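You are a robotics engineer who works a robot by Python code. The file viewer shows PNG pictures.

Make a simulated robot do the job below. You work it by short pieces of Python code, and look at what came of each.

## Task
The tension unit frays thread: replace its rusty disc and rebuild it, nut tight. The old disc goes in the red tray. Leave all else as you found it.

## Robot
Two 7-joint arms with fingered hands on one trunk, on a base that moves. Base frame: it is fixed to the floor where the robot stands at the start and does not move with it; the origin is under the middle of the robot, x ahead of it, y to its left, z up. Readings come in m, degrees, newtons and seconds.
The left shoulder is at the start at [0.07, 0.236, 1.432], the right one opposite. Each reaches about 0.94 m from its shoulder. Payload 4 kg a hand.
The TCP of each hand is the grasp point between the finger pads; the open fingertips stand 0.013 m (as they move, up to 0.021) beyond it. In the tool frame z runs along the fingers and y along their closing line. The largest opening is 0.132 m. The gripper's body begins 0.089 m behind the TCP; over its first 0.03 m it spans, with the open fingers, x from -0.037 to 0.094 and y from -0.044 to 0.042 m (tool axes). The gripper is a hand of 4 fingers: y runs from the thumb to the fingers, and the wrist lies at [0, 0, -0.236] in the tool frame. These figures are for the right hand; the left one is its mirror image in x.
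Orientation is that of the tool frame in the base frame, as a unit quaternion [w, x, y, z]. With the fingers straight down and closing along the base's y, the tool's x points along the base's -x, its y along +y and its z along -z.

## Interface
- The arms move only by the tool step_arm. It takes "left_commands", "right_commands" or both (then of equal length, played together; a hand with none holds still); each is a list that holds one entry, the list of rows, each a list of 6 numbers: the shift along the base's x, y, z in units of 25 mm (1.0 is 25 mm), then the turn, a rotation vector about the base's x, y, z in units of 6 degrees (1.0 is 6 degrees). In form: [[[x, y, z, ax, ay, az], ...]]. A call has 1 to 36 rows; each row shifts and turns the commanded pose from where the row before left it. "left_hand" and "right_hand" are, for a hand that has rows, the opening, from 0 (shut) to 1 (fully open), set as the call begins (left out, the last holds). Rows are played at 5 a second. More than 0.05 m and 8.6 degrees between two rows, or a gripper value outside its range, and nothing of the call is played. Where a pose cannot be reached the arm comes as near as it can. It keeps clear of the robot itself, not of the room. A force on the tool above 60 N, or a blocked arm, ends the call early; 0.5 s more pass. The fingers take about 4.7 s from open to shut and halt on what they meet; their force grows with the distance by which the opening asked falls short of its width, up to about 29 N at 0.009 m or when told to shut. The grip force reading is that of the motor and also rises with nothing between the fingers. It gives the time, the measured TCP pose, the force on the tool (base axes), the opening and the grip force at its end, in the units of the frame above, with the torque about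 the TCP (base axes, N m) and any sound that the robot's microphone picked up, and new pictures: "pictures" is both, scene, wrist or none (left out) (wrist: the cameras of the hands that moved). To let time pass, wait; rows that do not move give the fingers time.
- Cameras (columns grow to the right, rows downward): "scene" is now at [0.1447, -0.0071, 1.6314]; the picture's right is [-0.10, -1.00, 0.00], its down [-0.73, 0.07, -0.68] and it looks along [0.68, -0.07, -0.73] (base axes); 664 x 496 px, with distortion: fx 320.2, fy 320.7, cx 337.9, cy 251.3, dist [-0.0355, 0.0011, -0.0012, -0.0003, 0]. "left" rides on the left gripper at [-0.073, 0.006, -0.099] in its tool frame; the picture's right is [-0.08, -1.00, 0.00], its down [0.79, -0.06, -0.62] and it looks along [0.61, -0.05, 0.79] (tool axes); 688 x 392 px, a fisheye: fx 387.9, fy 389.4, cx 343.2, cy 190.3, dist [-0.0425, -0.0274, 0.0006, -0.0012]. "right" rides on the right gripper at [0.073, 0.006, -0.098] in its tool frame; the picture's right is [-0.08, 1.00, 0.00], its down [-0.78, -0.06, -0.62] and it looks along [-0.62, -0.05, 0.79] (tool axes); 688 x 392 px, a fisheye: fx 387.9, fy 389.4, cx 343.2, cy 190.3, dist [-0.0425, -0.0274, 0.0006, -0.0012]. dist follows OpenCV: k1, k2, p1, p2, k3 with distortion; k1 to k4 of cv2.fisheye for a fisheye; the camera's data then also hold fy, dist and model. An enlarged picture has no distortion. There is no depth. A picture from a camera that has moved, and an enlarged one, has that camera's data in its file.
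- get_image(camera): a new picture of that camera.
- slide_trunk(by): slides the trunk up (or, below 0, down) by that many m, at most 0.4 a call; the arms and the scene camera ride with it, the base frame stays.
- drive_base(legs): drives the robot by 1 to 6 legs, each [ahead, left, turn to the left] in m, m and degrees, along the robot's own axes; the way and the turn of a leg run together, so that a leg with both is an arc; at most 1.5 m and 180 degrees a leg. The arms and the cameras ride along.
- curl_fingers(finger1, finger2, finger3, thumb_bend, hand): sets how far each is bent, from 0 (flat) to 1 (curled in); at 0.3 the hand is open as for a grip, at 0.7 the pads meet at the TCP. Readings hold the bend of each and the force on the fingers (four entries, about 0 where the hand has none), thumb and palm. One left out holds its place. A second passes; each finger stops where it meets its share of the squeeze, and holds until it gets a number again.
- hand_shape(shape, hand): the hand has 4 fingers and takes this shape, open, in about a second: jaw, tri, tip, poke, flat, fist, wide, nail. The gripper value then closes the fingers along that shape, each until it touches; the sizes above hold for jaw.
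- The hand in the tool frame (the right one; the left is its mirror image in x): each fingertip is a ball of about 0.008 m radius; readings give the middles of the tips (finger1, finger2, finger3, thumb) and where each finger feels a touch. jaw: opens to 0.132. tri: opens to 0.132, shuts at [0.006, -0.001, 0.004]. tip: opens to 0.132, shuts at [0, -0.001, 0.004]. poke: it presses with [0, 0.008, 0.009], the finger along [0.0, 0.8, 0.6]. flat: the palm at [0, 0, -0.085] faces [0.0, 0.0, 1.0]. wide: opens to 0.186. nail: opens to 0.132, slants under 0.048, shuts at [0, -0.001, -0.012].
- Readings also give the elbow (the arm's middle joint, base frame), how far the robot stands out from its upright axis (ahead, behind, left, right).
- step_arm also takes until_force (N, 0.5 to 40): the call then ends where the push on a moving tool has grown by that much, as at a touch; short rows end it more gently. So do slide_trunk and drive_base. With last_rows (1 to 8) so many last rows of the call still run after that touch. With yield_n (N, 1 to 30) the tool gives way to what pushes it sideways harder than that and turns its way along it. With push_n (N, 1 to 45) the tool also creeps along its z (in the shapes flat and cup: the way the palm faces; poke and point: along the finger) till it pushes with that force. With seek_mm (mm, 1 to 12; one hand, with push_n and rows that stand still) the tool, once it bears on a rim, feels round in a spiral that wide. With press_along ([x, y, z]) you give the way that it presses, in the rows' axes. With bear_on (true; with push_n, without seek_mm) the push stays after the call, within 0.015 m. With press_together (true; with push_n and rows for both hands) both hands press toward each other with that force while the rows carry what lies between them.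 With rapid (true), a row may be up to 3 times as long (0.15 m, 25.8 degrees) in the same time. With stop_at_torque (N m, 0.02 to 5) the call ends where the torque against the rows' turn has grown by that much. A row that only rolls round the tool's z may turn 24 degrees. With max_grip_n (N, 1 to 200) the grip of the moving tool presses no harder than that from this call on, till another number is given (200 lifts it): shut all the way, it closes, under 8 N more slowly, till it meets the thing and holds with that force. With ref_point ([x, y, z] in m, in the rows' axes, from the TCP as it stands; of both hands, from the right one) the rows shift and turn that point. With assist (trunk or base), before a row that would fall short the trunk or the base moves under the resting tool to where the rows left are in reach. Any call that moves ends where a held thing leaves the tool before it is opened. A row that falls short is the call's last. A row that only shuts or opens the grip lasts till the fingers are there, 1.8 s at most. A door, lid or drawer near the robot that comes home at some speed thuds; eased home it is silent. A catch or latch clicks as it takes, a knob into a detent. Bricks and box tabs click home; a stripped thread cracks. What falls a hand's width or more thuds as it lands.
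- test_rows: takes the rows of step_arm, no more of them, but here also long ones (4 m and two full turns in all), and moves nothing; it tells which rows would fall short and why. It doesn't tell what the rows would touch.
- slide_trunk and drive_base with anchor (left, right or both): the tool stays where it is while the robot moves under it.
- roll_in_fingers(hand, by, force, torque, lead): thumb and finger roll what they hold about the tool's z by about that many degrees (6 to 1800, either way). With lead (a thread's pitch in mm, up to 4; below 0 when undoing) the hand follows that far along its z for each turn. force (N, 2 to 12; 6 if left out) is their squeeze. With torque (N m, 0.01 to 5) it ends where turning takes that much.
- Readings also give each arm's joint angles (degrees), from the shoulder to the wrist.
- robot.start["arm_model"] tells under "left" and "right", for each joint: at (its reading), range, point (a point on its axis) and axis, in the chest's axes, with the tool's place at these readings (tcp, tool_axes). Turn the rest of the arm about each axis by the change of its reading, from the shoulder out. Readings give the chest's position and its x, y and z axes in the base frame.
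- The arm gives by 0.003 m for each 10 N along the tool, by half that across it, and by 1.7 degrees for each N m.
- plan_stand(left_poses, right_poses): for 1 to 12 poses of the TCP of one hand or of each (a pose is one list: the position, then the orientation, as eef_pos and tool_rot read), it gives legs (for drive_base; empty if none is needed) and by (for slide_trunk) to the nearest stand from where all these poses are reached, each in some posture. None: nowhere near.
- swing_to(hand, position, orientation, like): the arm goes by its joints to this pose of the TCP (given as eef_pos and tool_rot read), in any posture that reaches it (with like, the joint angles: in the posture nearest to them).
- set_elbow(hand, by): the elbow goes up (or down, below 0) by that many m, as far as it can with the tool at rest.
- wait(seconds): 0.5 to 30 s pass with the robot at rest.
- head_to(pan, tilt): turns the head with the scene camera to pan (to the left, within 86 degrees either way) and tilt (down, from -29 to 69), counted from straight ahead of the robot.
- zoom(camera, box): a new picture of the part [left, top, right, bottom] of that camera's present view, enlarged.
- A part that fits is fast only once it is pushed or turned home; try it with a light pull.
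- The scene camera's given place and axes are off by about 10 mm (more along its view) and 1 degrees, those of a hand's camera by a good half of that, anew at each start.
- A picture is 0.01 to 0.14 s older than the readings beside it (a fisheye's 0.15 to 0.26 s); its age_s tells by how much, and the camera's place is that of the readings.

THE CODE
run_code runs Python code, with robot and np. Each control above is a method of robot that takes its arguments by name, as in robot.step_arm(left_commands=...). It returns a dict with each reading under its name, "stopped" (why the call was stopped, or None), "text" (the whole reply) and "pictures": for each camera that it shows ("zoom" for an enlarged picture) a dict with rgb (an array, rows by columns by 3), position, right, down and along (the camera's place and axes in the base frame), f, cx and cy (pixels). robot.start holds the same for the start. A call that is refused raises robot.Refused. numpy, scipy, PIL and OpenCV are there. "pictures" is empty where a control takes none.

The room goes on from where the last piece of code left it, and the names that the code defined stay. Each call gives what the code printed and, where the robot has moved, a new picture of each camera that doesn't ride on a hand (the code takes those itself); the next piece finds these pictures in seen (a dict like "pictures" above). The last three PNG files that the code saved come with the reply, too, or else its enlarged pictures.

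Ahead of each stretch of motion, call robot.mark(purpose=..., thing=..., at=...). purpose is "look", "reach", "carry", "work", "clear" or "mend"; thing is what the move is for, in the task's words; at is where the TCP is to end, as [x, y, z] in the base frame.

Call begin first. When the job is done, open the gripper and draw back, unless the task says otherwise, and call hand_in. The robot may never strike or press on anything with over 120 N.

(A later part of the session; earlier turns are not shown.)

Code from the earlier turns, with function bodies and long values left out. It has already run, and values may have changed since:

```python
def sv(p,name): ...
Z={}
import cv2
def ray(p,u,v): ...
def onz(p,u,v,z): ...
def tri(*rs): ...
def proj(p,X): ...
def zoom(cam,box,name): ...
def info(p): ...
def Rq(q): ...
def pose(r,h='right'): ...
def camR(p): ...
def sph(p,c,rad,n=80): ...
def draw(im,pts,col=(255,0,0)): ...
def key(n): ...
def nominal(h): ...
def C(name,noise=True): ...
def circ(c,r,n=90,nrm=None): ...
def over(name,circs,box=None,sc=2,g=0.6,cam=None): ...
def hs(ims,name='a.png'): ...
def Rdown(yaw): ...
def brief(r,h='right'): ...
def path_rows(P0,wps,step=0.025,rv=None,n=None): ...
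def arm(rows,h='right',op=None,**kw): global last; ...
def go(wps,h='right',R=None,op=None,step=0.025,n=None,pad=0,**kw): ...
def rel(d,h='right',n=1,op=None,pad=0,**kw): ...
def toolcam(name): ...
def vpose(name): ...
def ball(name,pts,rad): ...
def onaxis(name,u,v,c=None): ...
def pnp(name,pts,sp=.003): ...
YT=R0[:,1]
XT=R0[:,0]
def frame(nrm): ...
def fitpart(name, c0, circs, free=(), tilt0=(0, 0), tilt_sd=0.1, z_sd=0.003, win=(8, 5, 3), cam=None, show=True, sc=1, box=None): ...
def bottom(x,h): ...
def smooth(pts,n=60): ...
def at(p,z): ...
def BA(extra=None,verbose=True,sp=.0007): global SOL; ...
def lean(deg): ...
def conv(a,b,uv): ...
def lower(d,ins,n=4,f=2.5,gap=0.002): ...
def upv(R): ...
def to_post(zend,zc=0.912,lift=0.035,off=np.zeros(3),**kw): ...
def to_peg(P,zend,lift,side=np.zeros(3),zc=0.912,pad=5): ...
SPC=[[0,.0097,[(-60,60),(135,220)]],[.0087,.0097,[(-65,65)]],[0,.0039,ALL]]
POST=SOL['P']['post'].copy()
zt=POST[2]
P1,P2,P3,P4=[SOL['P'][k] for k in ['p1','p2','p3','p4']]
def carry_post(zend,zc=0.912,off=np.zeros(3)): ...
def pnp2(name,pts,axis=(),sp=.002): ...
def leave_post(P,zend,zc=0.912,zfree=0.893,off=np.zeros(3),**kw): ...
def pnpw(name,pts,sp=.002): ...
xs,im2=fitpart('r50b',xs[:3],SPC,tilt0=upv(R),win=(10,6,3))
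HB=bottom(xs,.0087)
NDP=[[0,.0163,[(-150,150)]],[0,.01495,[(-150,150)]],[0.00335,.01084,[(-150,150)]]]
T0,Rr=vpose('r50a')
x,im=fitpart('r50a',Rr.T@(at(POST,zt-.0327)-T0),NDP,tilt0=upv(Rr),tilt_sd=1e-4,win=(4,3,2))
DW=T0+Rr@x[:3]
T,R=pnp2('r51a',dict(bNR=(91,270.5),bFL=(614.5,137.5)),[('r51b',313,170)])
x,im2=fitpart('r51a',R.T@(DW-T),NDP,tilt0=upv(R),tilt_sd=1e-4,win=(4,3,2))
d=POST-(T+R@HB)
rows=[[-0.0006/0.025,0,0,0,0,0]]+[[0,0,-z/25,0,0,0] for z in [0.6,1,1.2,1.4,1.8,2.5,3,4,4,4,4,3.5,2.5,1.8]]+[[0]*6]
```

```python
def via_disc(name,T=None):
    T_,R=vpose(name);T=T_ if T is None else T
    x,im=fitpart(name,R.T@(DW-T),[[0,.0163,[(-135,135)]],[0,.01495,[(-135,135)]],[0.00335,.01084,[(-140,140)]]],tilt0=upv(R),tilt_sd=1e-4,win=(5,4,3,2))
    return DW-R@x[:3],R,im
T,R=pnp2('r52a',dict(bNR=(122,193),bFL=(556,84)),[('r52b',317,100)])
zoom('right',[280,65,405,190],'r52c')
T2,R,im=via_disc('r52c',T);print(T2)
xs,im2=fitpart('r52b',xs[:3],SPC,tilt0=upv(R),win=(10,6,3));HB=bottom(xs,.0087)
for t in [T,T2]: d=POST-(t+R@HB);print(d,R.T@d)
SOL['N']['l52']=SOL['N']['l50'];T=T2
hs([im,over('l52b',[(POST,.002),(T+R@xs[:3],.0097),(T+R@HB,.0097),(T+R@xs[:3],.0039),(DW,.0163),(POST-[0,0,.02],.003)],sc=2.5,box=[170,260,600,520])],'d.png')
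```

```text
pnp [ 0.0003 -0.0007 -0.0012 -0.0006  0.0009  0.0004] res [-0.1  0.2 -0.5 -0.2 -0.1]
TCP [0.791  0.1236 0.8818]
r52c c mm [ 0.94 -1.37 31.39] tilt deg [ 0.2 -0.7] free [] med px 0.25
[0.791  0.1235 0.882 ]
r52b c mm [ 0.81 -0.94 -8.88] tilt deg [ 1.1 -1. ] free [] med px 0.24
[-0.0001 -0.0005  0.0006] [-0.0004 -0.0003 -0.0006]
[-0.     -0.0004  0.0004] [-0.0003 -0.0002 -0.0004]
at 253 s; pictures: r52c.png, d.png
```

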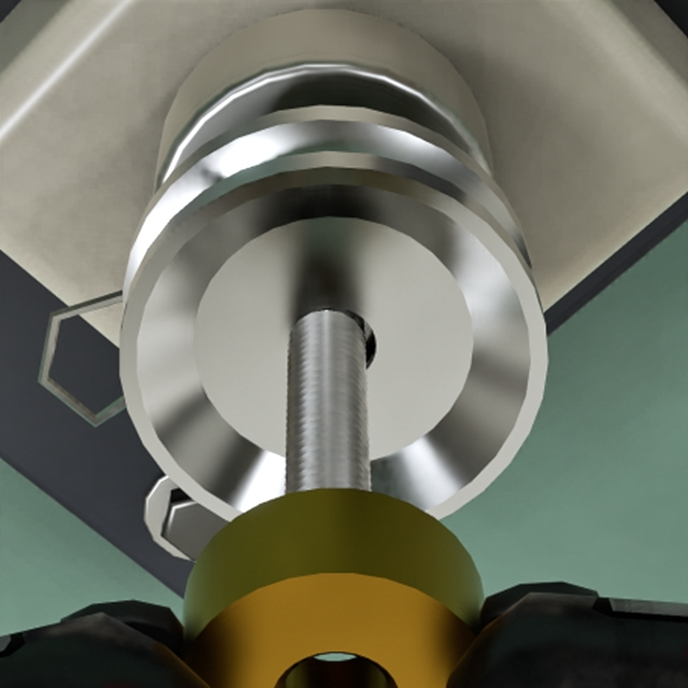

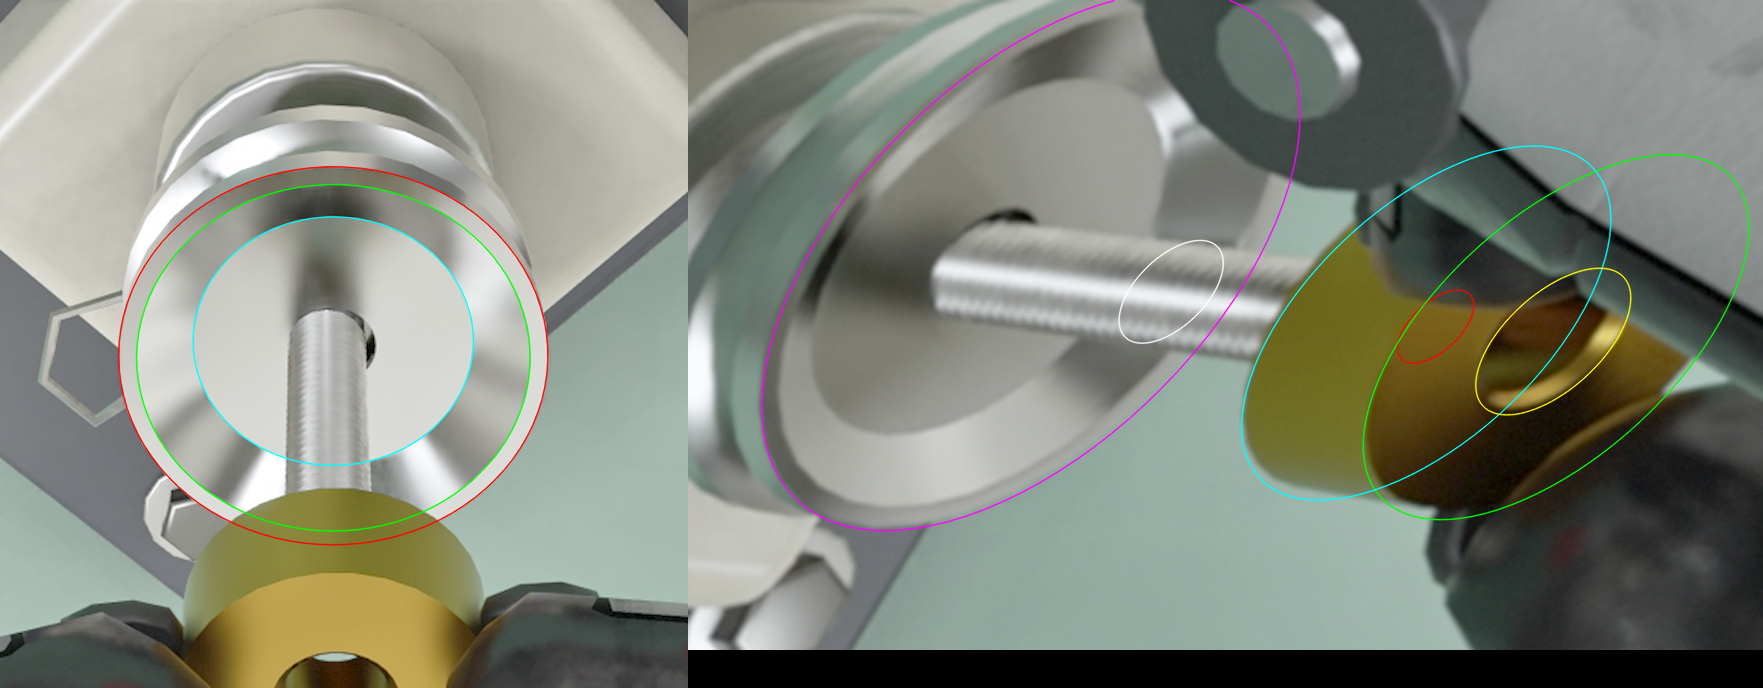

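```python
s=(-0.0001*XT-0.0005*YT)/0.025
rows=[[s[0],s[1],0,0,0,0],[0]*6]+[[0,0,-z/25,0,0,0] for z in [0.5,0.6,0.8,1.0,1.4,1.8,2.5,3,4,4,4,4,3.2,2.2]]+[[0]*6]
brief(arm(rows,until_force=3.5))
zoom('right',[200,30,490,320],'r53a');zoom('right',[275,130,415,270],'r53b');zoom('left',[585,0,650,35],'l53b')
```

```text
t 256.0 stopped stopped in row 12 (right hand): the force on the tool changed by as much as was asked; the commanded pose now lies on the row's line, as far along as the tool got
  eef_pos [0.7919, 0.1227, 0.8717]
  tool_rot [0.004, 0.481, 0.877, 0.005]
  wrist_force [-0.1, 0.9, -0.2]
  wrist_torque [0.01, -0.01, -0.02]
  opening 0.0116
  grip_force 10.2
  finger forces [0.1, 7.7, 0.0, 0.1, 7.6, 0.0]
  fingertips [[0.0238, 0.0859, -0.0002], [-0.0002, 0.0136, -0.0109], [-0.0236, 0.0846, 0.0001], [0.0007, -0.0177, -0.0126]]
  joint angles [11.3, -6.8, -23.4, 83.2, -14.4, -95.5, -12.2]
  > right_touch: [-, [0.0005, 0.0088, -0.004], -, [-0.0004, -0.0105, -0.0053]]
  > right joints allow a turn about the tool's z of: [140.0, -40.0]
  > stopped in row 12 (right hand): the force on the tool changed by as much as was asked; the commanded pose now lies on the row's line, as far along as the tool got
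at 256 s; pictures: scene, r53a.png, r53b.png, l53b.png
```

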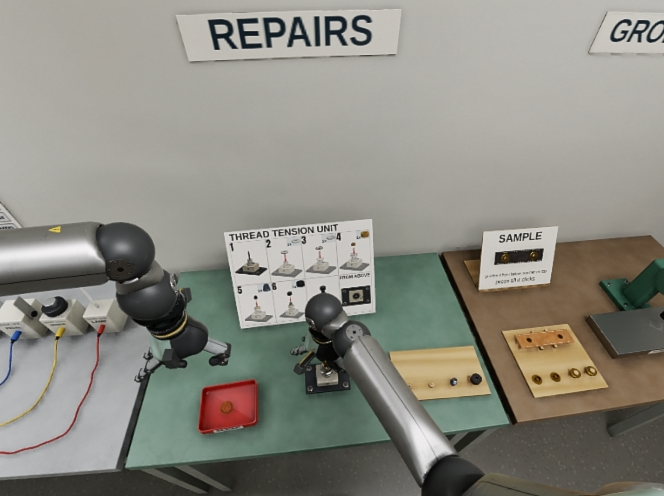

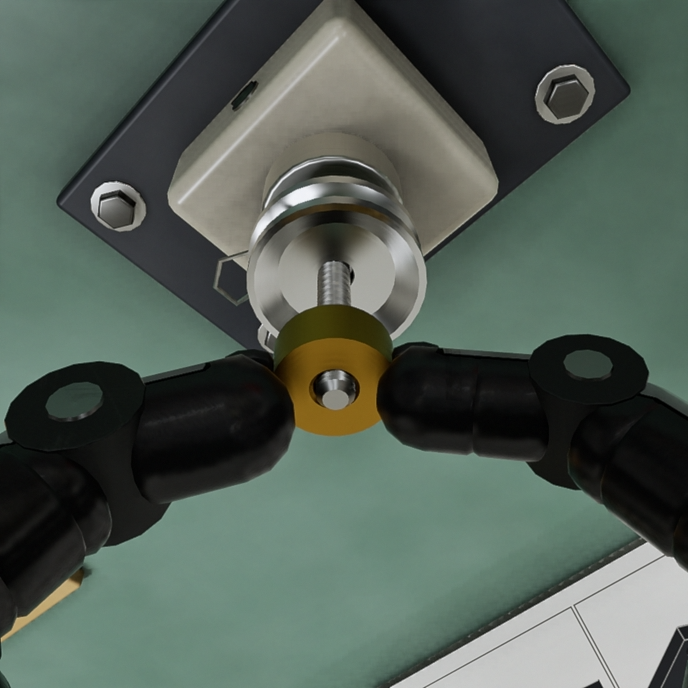

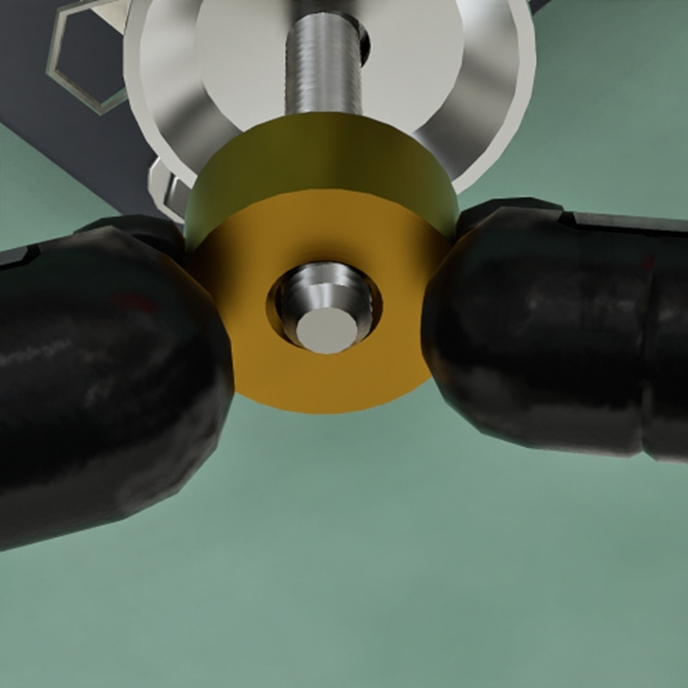

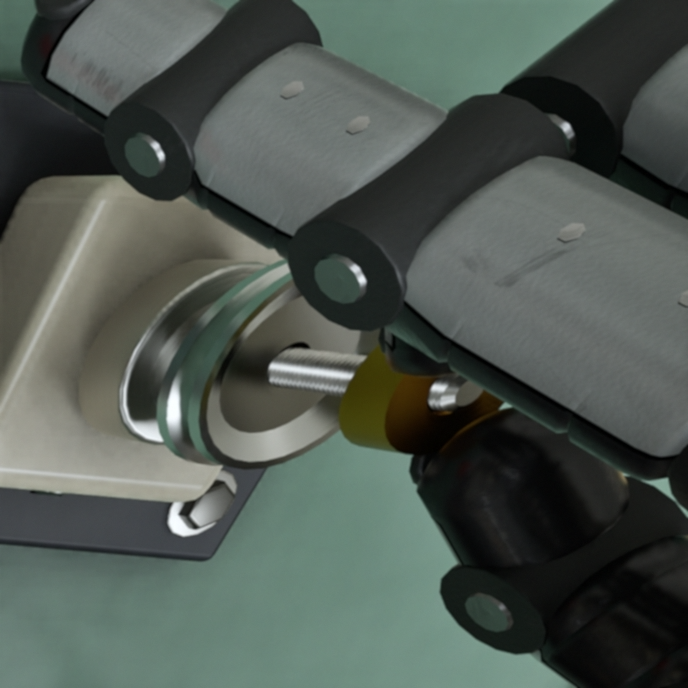

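```python
T,R=pnp2('r53a',dict(bNR=(116,212),bFL=(569,99.5),post=conv('r53b','r53a',(327.5,330.5))))
dz=T[2]-0.8480;print(dz)
brief(arm(path_rows(np.zeros(3),[[0,0,-dz]],n=8)+[[0]*6],until_force=5))
zoom('right',[200,30,490,320],'r54a');zoom('left',[585,0,650,35],'l54b')
```

```text
pnp [-0.001  -0.0004  0.0001  0.0002  0.0012  0.0008] res [ 0.3  0.  -0.6 -0.7  0.2  0.5]
TCP [0.7905 0.1232 0.8714]
0.023394351363966392
t 258.0 stopped None
  eef_pos [0.7902, 0.1239, 0.8484]
  tool_rot [0.004, 0.481, 0.877, 0.005]
  wrist_force [0.2, -0.2, 0.2]
  wrist_torque [-0.03, 0.01, 0.04]
  opening 0.0116
  grip_force 9.9
  finger forces [0.0, 8.0, 0.0, 0.0, 8.2, 0.1]
  fingertips [[0.0238, 0.0859, -0.0002], [-0.0002, 0.0136, -0.0109], [-0.0236, 0.0846, 0.0001], [0.0007, -0.0177, -0.0126]]
  joint angles [11.7, -6.1, -24.4, 79.3, -14.0, -91.6, -11.8]
  > right_touch: [-, [0.0004, 0.0079, -0.0041], -, [-0.0006, -0.0112, -0.0057]]
  > right joints allow a turn about the tool's z of: [90.0, -300.0]
at 258 s; pictures: scene, r54a.png, l54b.png
```

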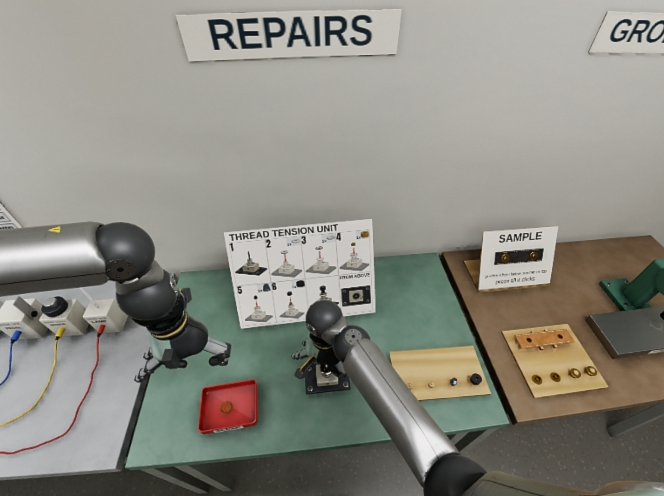

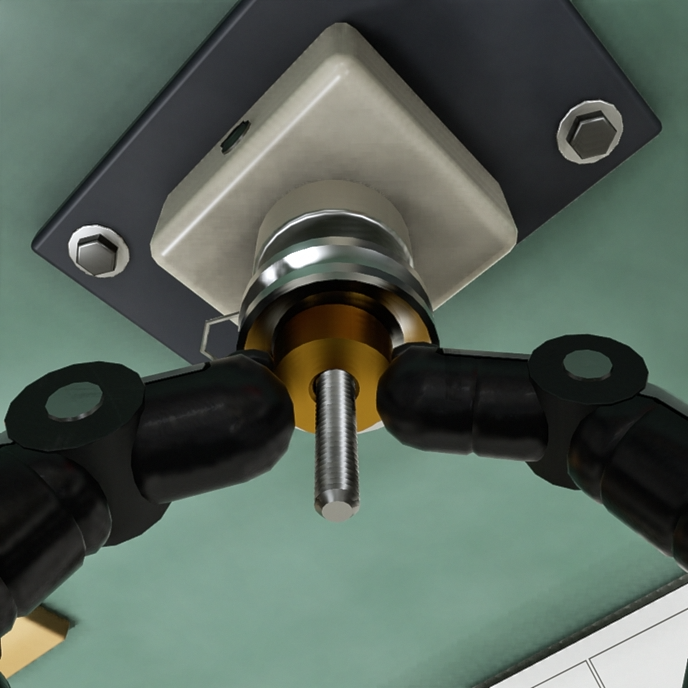

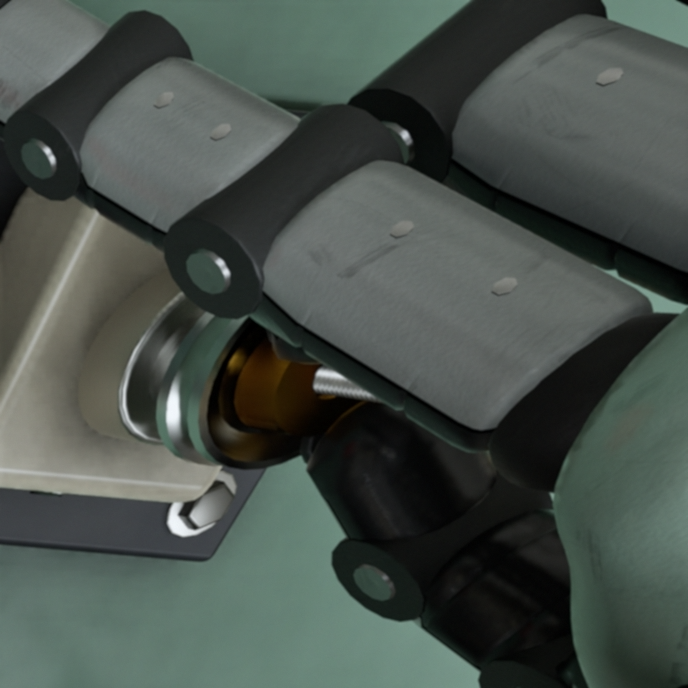

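```python
robot.mark(purpose='clear',thing='spacer',at=[POST[0],POST[1],0.905])
arm([[0]*6],op=0.027)
arm(path_rows(np.zeros(3),[[0,0,0.057]],n=4))
robot.mark(purpose='reach',thing='spring',at=[P3[0],P3[1],0.808])
last=robot.hand_shape(shape='tip',hand='right')
R0=lean(5)
T,R=pose(last);E=at(P3,0.832)
brief(go(smooth([T,at(T+(E-T)*0.5,0.915),at(E,0.86),E]),R=R0,n=16,pad=4,op=0.030))
zoom('right',[220,15,460,255],'r55a');zoom('right',[285,70,405,190],'r55b');zoom('left',[585,0,650,35],'l55b')
```

```text
t 265.9 stopped None
  eef_pos [0.6332, -0.1756, 0.8333]
  tool_rot [0.021, 0.479, 0.877, 0.039]
  wrist_force [-0.6, -0.4, -0.2]
  wrist_torque [0.02, 0.02, -0.01]
  opening 0.0303
  grip_force 0.0
  finger forces [0.0, 0.1, 0.1, 0.1, 0.1, 0.0]
  fingertips [[0.0234, 0.098, -0.0077], [0.0006, 0.0223, 0.005], [-0.0223, 0.1025, -0.0122], [0.0004, -0.025, 0.003]]
  joint angles [0.3, -6.2, 30.6, 94.9, -24.3, -91.2, -57.5]
  > right joints allow a turn about the tool's z of: [320.0, -160.0]
at 266 s; pictures: scene, r55a.png, r55b.png, l55b.png
```

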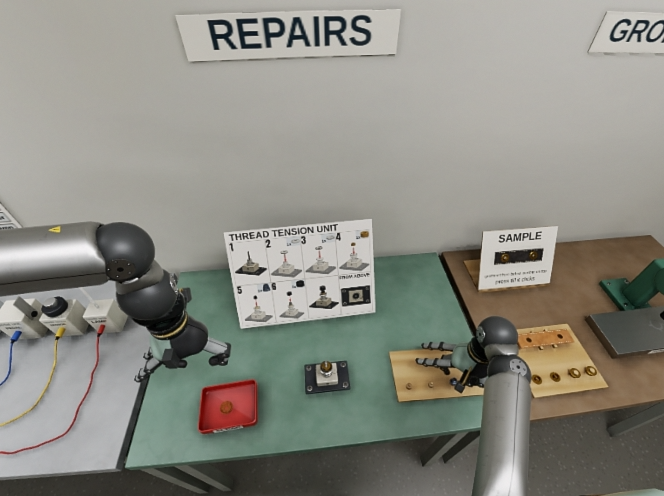

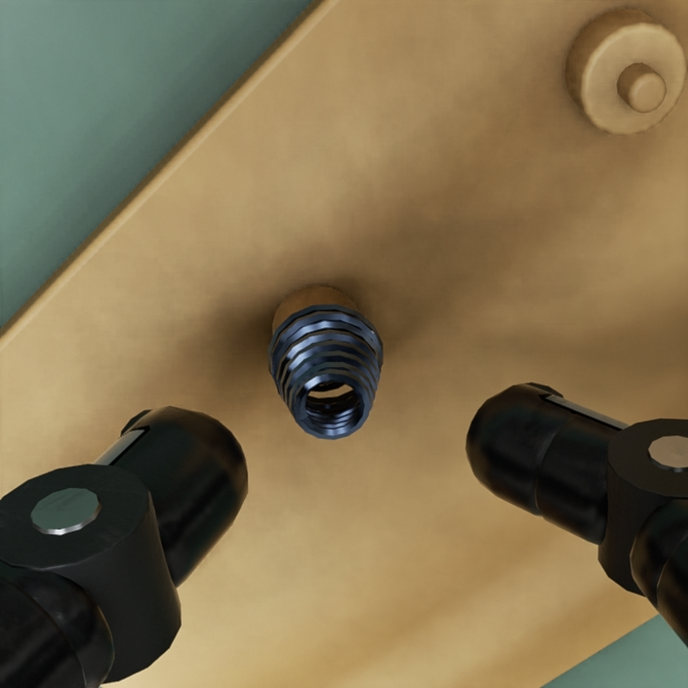

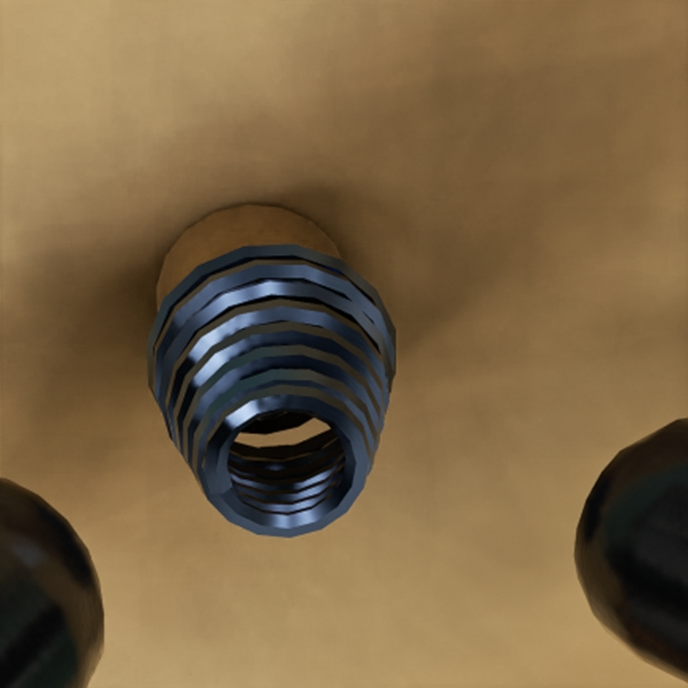

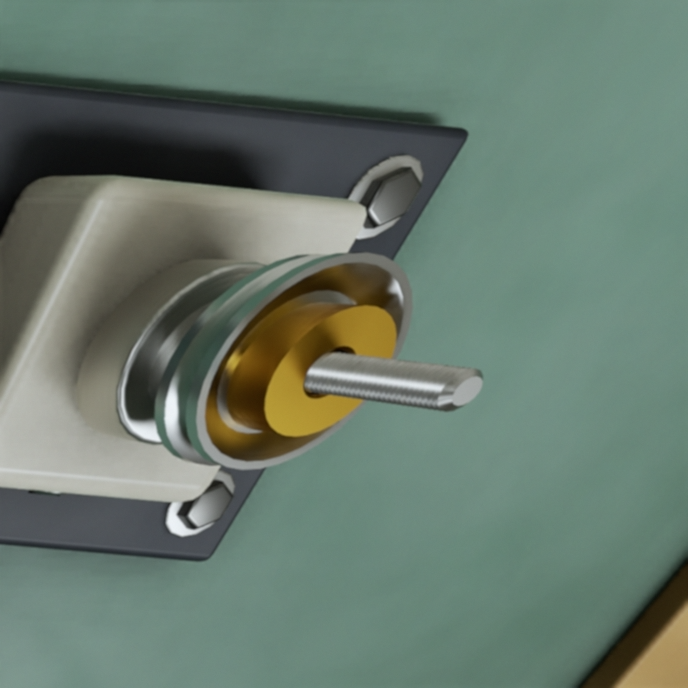

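```python
T,R=vpose('r55a');print(T)
xp,im=fitpart('r55a',R.T@(P2-T),[[0,.0024,[(130,290)]],[.006,.0073,[(130,290)]],[.01575,.0073,[(-110,30)]]],tilt0=upv(R),tilt_sd=1e-4,z_sd=.001,win=(8,5,3));print(P2-R@xp[:3])
REF=onz(toolcam('r16b'),385,396.5,0.009-0.0155);print(REF)
T=P2-R@xp[:3];SOL['N']['r55']=np.r_[T-vpose('r55a')[0],0,0,0]
top=onz(C('r55b'),284,466,P3[2]-0.0052+0.0155);print(top-P3)
d=top-(T+R@REF);print(d)
brief(arm(path_rows(np.zeros(3),[[d[0],d[1],d[2]*0.5],d],n=5)+[[0]*6]*2,op=0.025))
zoom('right',[220,15,460,255],'r56a');zoom('right',[270,110,410,250],'r56b')
a=np.array(Z['r19a']['rgb'])[330:580,230:490];b=np.array(Z['r56a']['rgb'])[330:580,230:490]
hs([cv2.resize((255*(i/255.)**.6).astype('uint8'),None,fx=2.5,fy=2.5) for i in [a,b,(a*.5+b*.5)]])
```

```text
[ 0.634  -0.1769  0.8337]
r55a c mm [36.01 42.91 34.18] tilt deg [ 0. -5.] free [] med px 0.46
[ 0.6342 -0.1749  0.8347]
[-0.0003  0.0014 -0.0065]
[ 0.001  -0.0011  0.0103]
[-0.0021 -0.0022 -0.0266]
t 267.5 stopped None
  eef_pos [0.6316, -0.1789, 0.8056]
  tool_rot [0.021, 0.479, 0.877, 0.039]
  wrist_force [-0.6, 0.6, -0.2]
  wrist_torque [0.0, 0.0, 0.0]
  opening 0.0233
  grip_force 0.0
  finger forces [0.0, 0.0, 0.1, 0.0, 0.0, 0.0]
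  fingertips [[0.023, 0.1025, -0.0117], [-0.0003, 0.0207, 0.0049], [-0.0233, 0.1029, -0.0115], [0.0004, -0.0212, 0.0036]]
  joint angles [-0.4, -4.4, 29.6, 90.4, -23.9, -86.7, -57.0]
  > right joints allow a turn about the tool's z of: [200.0, -210.0]
at 268 s; pictures: scene, r56a.png, r56b.png, a.png
```

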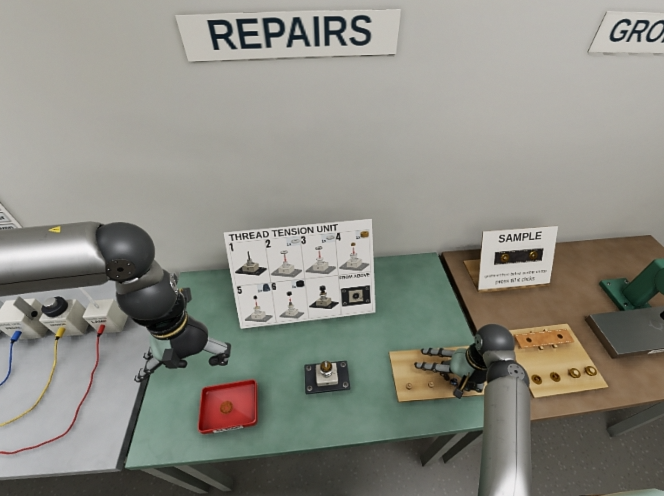

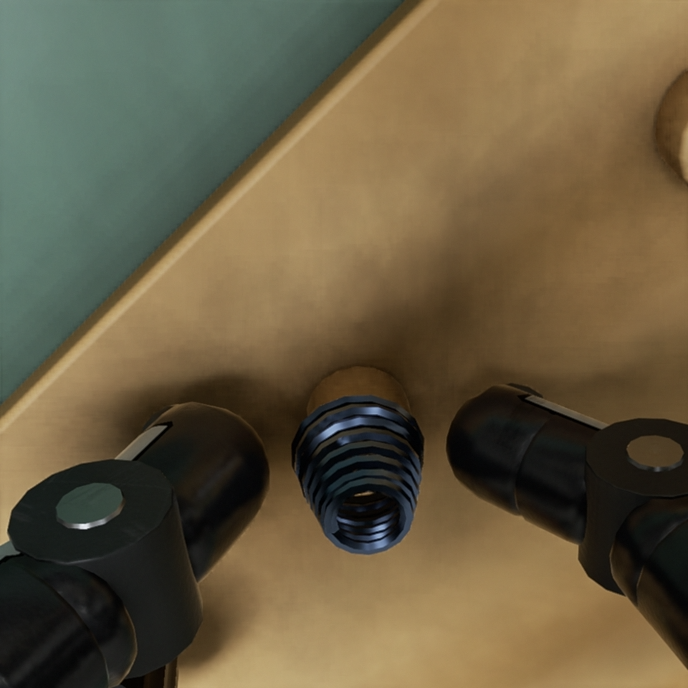

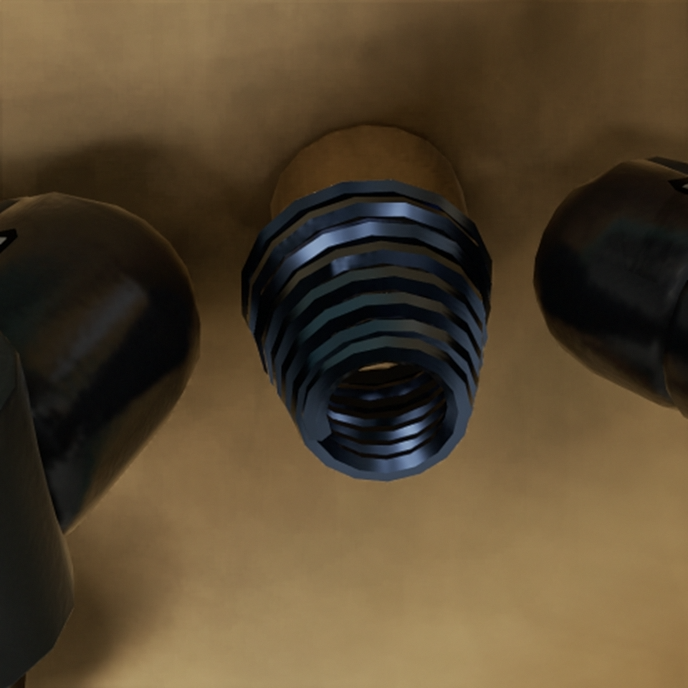

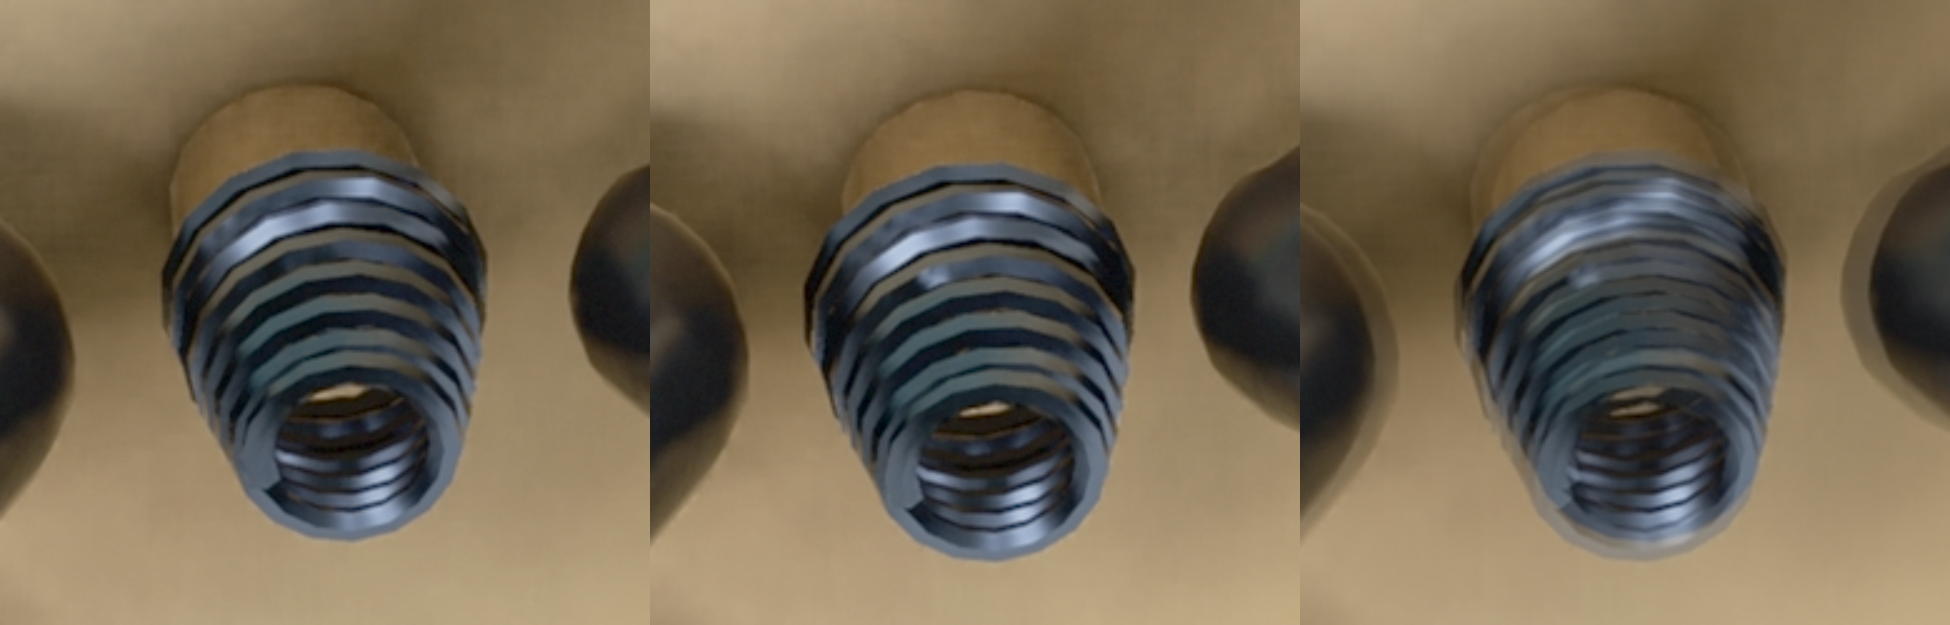

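```python
rel(np.array([0,0,0.002])+0.0006*XT)
brief(arm([[0]*6]*5,op=0,max_grip_n=6))
zoom('right',[220,15,460,255],'r57a');zoom('right',[270,110,410,250],'r57b')
def cmp(a,b,box,sc=1.5):
    a,b=[np.array(Z[n]['rgb'])[box[1]:box[3],box[0]:box[2]] for n in (a,b)]
    hs([cv2.resize((255*(i/255.)**.6).astype('uint8'),None,fx=sc,fy=sc) for i in [a,b,(a*.5+b*.5)]])
cmp('r16b','r57b',[180,110,560,500])
```

```text
t 270.2 stopped None
  eef_pos [0.6296, -0.1776, 0.8089]
  tool_rot [0.021, 0.479, 0.877, 0.039]
  wrist_force [0.8, 0.9, 0.0]
  wrist_torque [-0.01, -0.02, -0.01]
  opening 0.0129
  grip_force 5.9
  finger forces [0.0, 5.9, 0.0, 0.0, 5.3, 0.1]
  fingertips [[0.023, 0.0801, 0.0031], [0.0, 0.0146, 0.0051], [-0.0224, 0.081, 0.0024], [0.0008, -0.0159, 0.0034]]
  joint angles [-0.5, -4.7, 29.7, 91.0, -24.0, -87.1, -57.0]
  > right_touch: [-, [-0.0009, 0.0076, 0.0044], -, [0.0013, -0.0092, 0.0056]]
  > right joints allow a turn about the tool's z of: [210.0, -210.0]
at 270 s; pictures: scene, r57a.png, r57b.png, a.png
```

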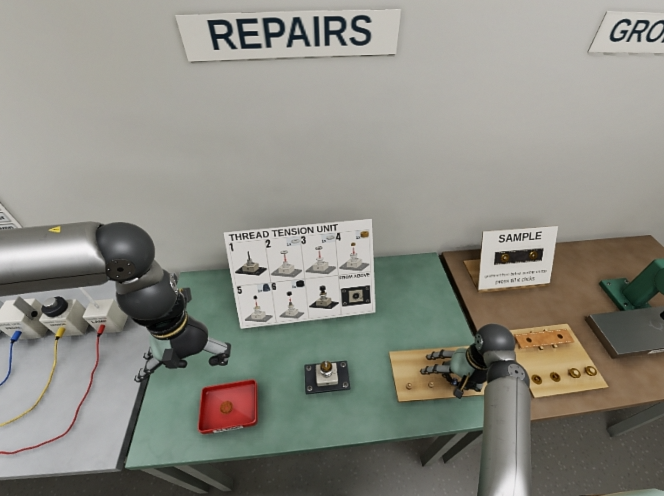

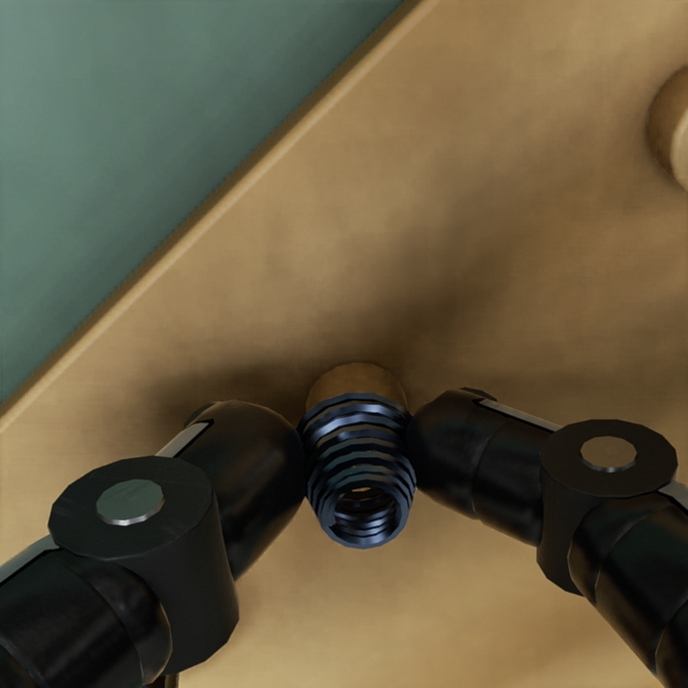

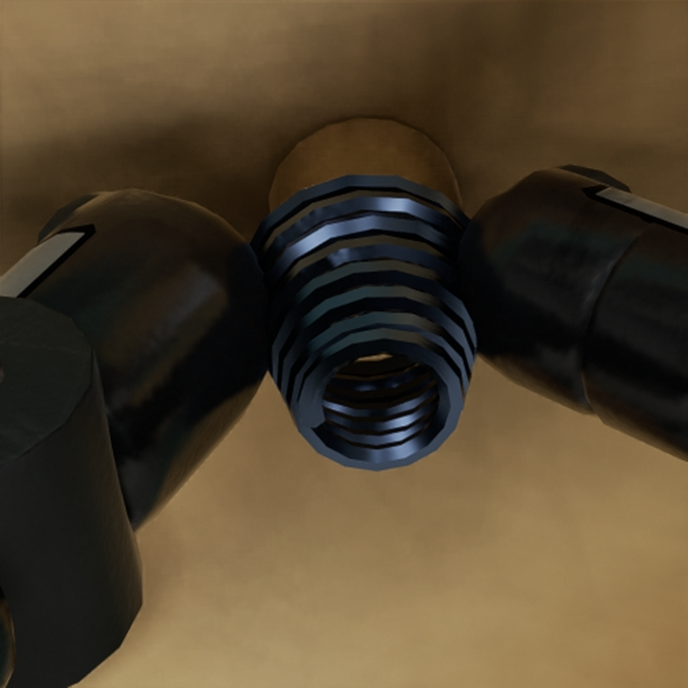

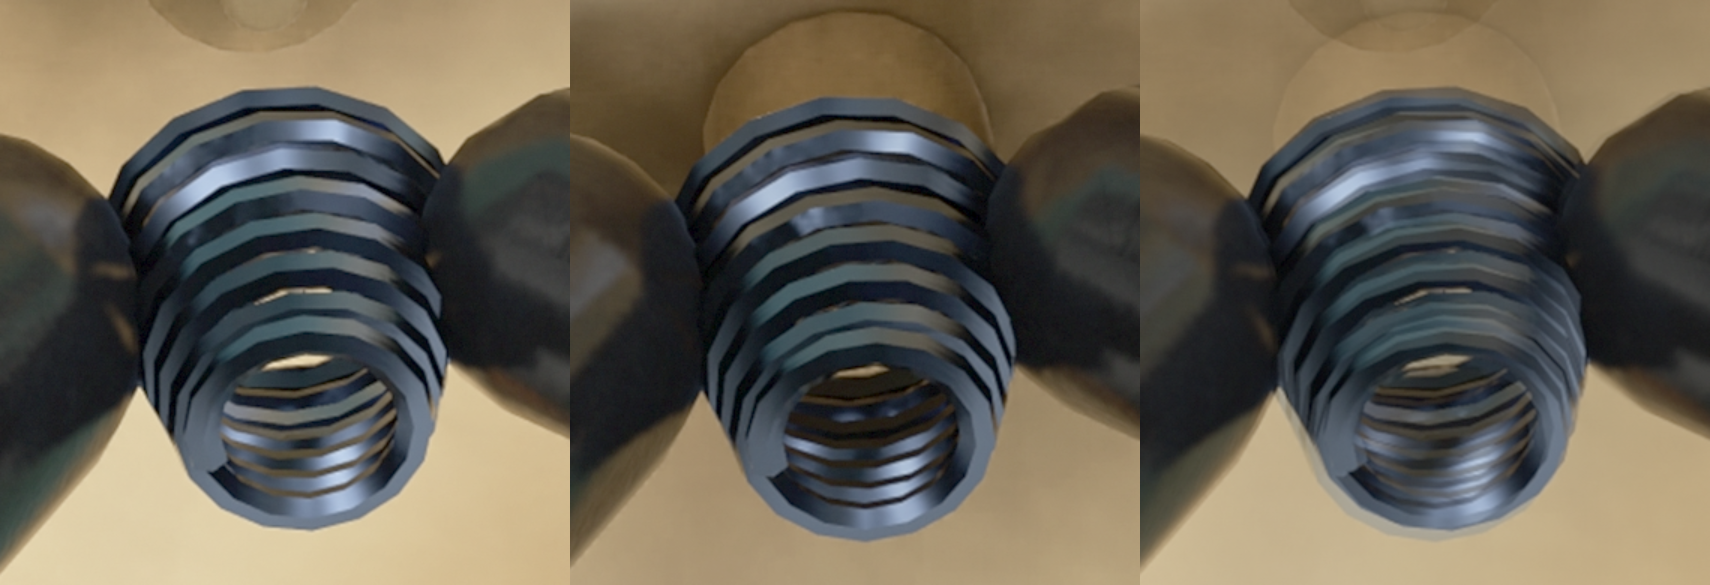

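```python
robot.mark(purpose='carry',thing='spring',at=[POST[0],POST[1],0.865])
brief(carry_post(0.911,zc=0.925))
zoom('right',[220,15,460,255],'r58a');zoom('right',[270,110,410,250],'r58b');zoom('left',[585,0,660,40],'l58b')
```

```text
t 275.4 stopped None
  eef_pos [0.7904, 0.1236, 0.9093]
  tool_rot [0.021, 0.479, 0.877, 0.039]
  wrist_force [0.1, -0.7, 0.0]
  wrist_torque [-0.01, 0.0, 0.01]
  opening 0.0128
  grip_force 5.9
  finger forces [0.1, 5.8, 0.0, 0.1, 5.6, 0.0]
  fingertips [[0.0228, 0.079, 0.0039], [0.0, 0.0146, 0.0051], [-0.0227, 0.0791, 0.0032], [0.0008, -0.0159, 0.0034]]
  joint angles [8.4, -8.3, -19.7, 91.8, -16.6, -98.5, -14.1]
  > right_touch: [-, [-0.0008, 0.0077, 0.0053], -, [0.0017, -0.0092, 0.0046]]
  > right joints allow a turn about the tool's z of: [250.0, 0.0]
at 275 s; pictures: scene, r58a.png, r58b.png, l58b.png
```

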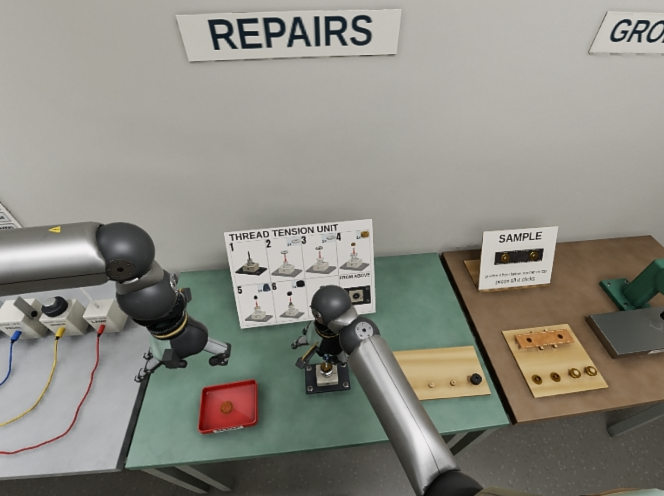

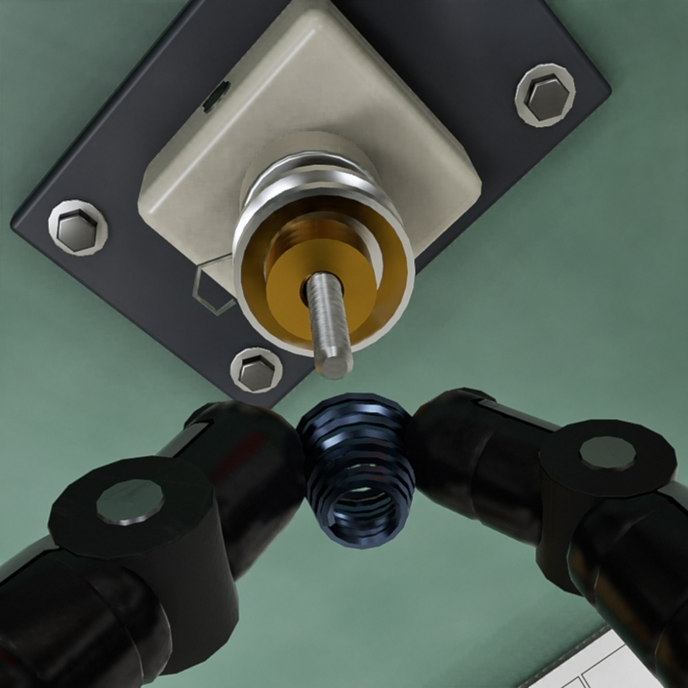

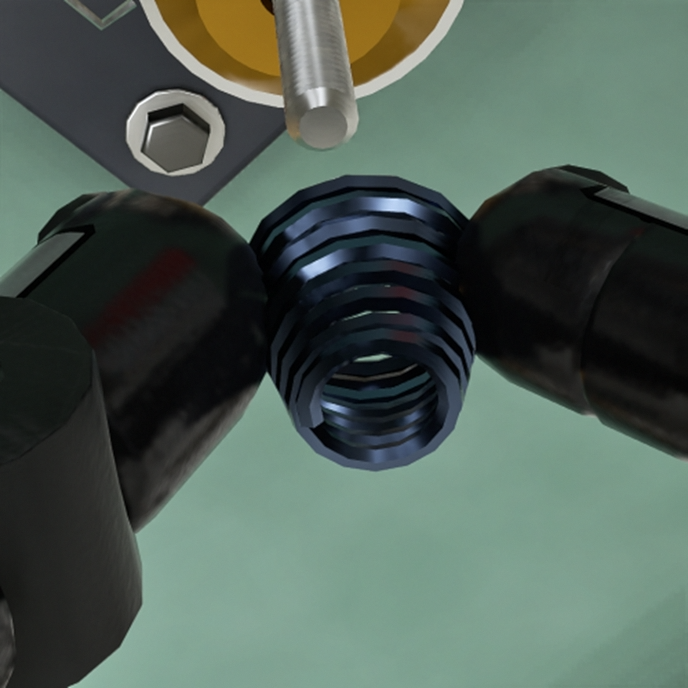

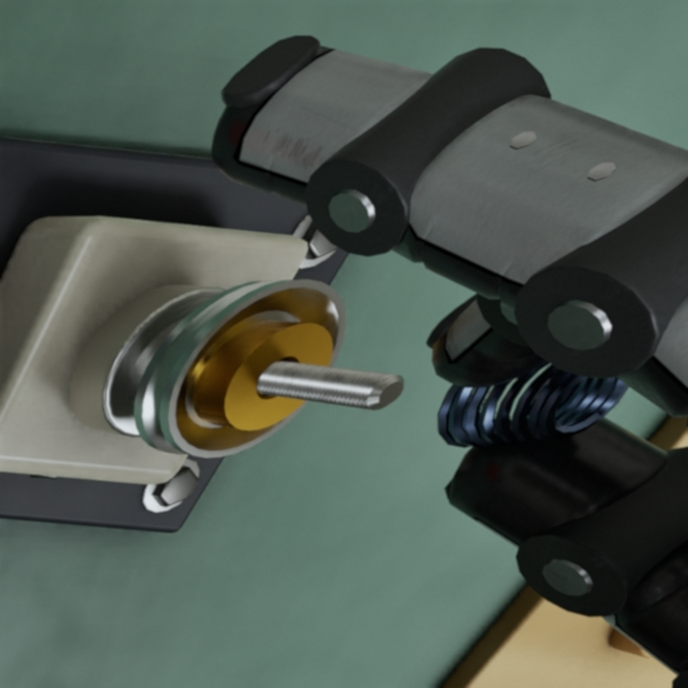

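```python
T,R=pnp2('r14a',dict(bNR=(51,332.5),bFL=(610.5,178.5),post=(369.5,567)));B14=R.T@(at(POST,zt-0.0268)-T);print(B14)
T,R=pnp2('r58a',dict(bNR=(75.5,232.5),bFL=(549,99.5),bFR=conv('r58b','r58a',(176,144)),post=conv('r58b','r58a',(323,129))))
SOL['N']['l58']=SOL['N']['l50']
top,e=tri(ray(C('r58b'),378.5,403.5),ray(C('l58b'),589,400));print(R.T@(top-T),e)
TOP=onz(toolcam('r58b'),378.5,403.5,B14[2]-0.0008-0.0155);print(TOP)
xb0,im0=fitpart('r14b',B14,[[-0.0008,.009,[(-65,65)]]],tilt0=upv(R),tilt_sd=1e-4,z_sd=1e-5,win=(5,3))
xb1,im1=fitpart('r16b',B14,[[-0.0008,.009,[(-65,65)]]],tilt0=upv(R),tilt_sd=1e-4,z_sd=1e-5,win=(5,3))
xb,im=fitpart('r58b',B14+[0,-0.0003,-0.0008],[[-0.0008,.009,[(-65,65)]]],tilt0=upv(R),tilt_sd=1e-4,z_sd=1e-5,win=(5,3))
HB=xb[:3];print(POST-(T+R@HB),POST-(T+R@TOP))
hs([im0[100:500,180:560],im[100:500,180:560],over('l58b',[(POST,.002),(T+R@TOP,.0056),(T+R@HB+[0,0,.0008],.009)],sc=3,box=[340,320,640,520])],'e.png')
```

```text
pnp [-0.0003 -0.0008 -0.      0.0005  0.0003  0.0017] res [ 0.7  0.4 -0.3 -0.9 -0.2  0.3]
TCP [0.7893 0.1235 0.8648]
[-0.0003 -0.0007  0.009 ]
pnp [ 0.0003 -0.0004 -0.0004 -0.0008  0.0005  0.0014] res [ 0.5  0.5 -0.4 -0.9 -0.4  0.5  0.1 -0. ]
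TCP [0.791  0.1227 0.9094]
[-0.0001  0.001  -0.009 ] [0.0009370193513458341, 0.0009370193513458805]
[-0.0003  0.001  -0.0073]
r14b c mm [-0.22 -0.24  9.01] tilt deg [ 0.1 -4.9] free [] med px 0.95
r16b c mm [-0.57 -0.5   9.01] tilt deg [ 0.1 -4.9] free [] med px 2.21
r58b c mm [-0.46 -0.75  8.21] tilt deg [ 0.1 -4.9] free [] med px 2.5
[-0.0017  0.001  -0.0187] [-0.0019  0.0007 -0.0342]
at 275 s; pictures: e.png
```

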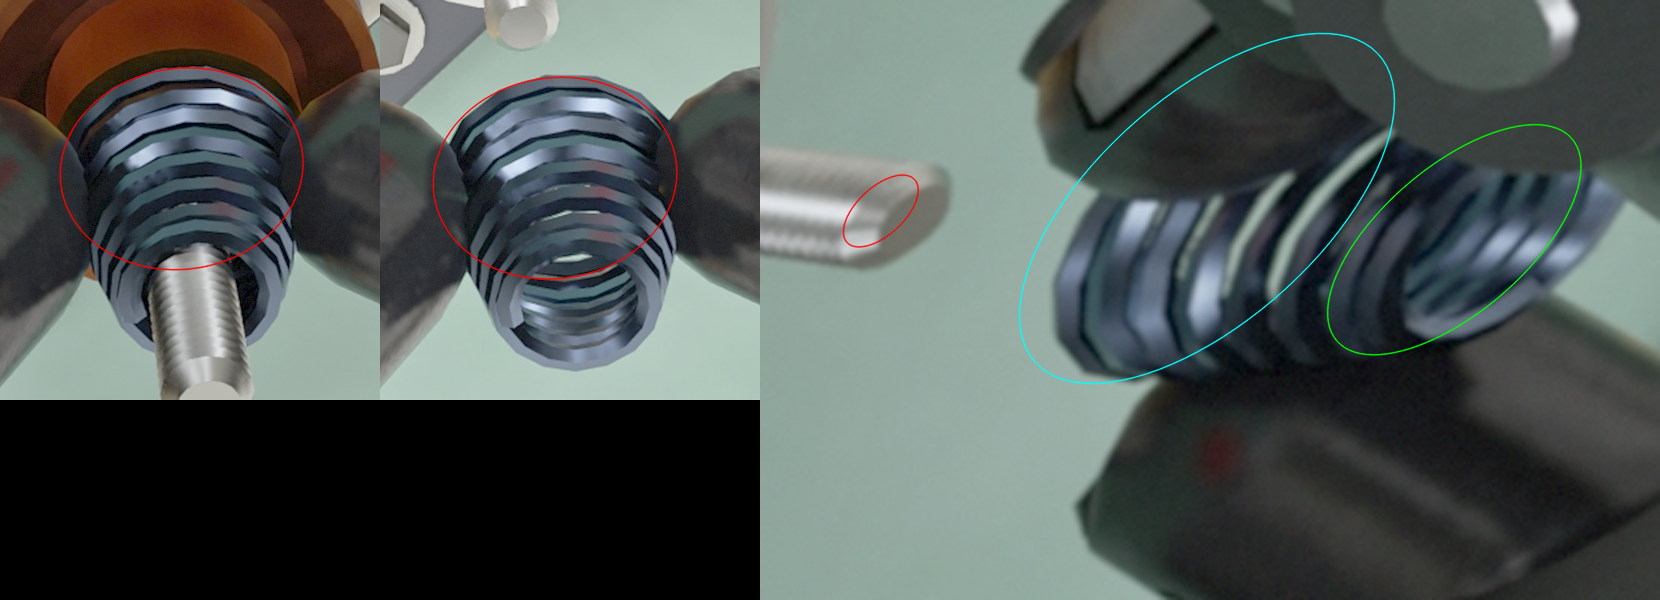

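```python
pnpw('l58b',dict(post=(391,392),bNR=(177.5,487)))
top,e=tri(ray(C('r58b'),378.5,403.5),ray(C('l58b'),589,397));print(R.T@(top-T),e)
d=POST-(T+R@HB)
brief(arm(path_rows(np.zeros(3),[[d[0],d[1],d[2]*0.6],d+[0,0,0.0015]],n=5)+[[0]*6]*2))
zoom('right',[220,15,460,255],'r59a');zoom('right',[270,110,410,250],'r59b');zoom('left',[585,0,660,40],'l59b')
```

```text
res [-0.2  0.1  0.3 -0.2]
[-0.0012  0.0009 -0.0066] [0.00025992612720845834, 0.00025992612720836196]
t 276.9 stopped None
  eef_pos [0.7884, 0.1249, 0.8919]
  tool_rot [0.02, 0.478, 0.877, 0.038]
  wrist_force [0.4, 0.4, -0.1]
  wrist_torque [0.01, -0.01, 0.0]
  opening 0.0128
  grip_force 6.0
  finger forces [0.1, 5.7, 0.0, 0.0, 5.6, 0.1]
  fingertips [[0.0228, 0.079, 0.0039], [0.0, 0.0146, 0.0051], [-0.0227, 0.0791, 0.0032], [0.0008, -0.0159, 0.0034]]
  joint angles [8.1, -7.5, -20.7, 89.8, -16.4, -95.8, -13.5]
  > right_touch: [-, [-0.0013, 0.0081, 0.0043], -, [0.0013, -0.0092, 0.0054]]
  > right joints allow a turn about the tool's z of: [260.0, -30.0]
at 277 s; pictures: scene, r59a.png, r59b.png, l59b.png
```

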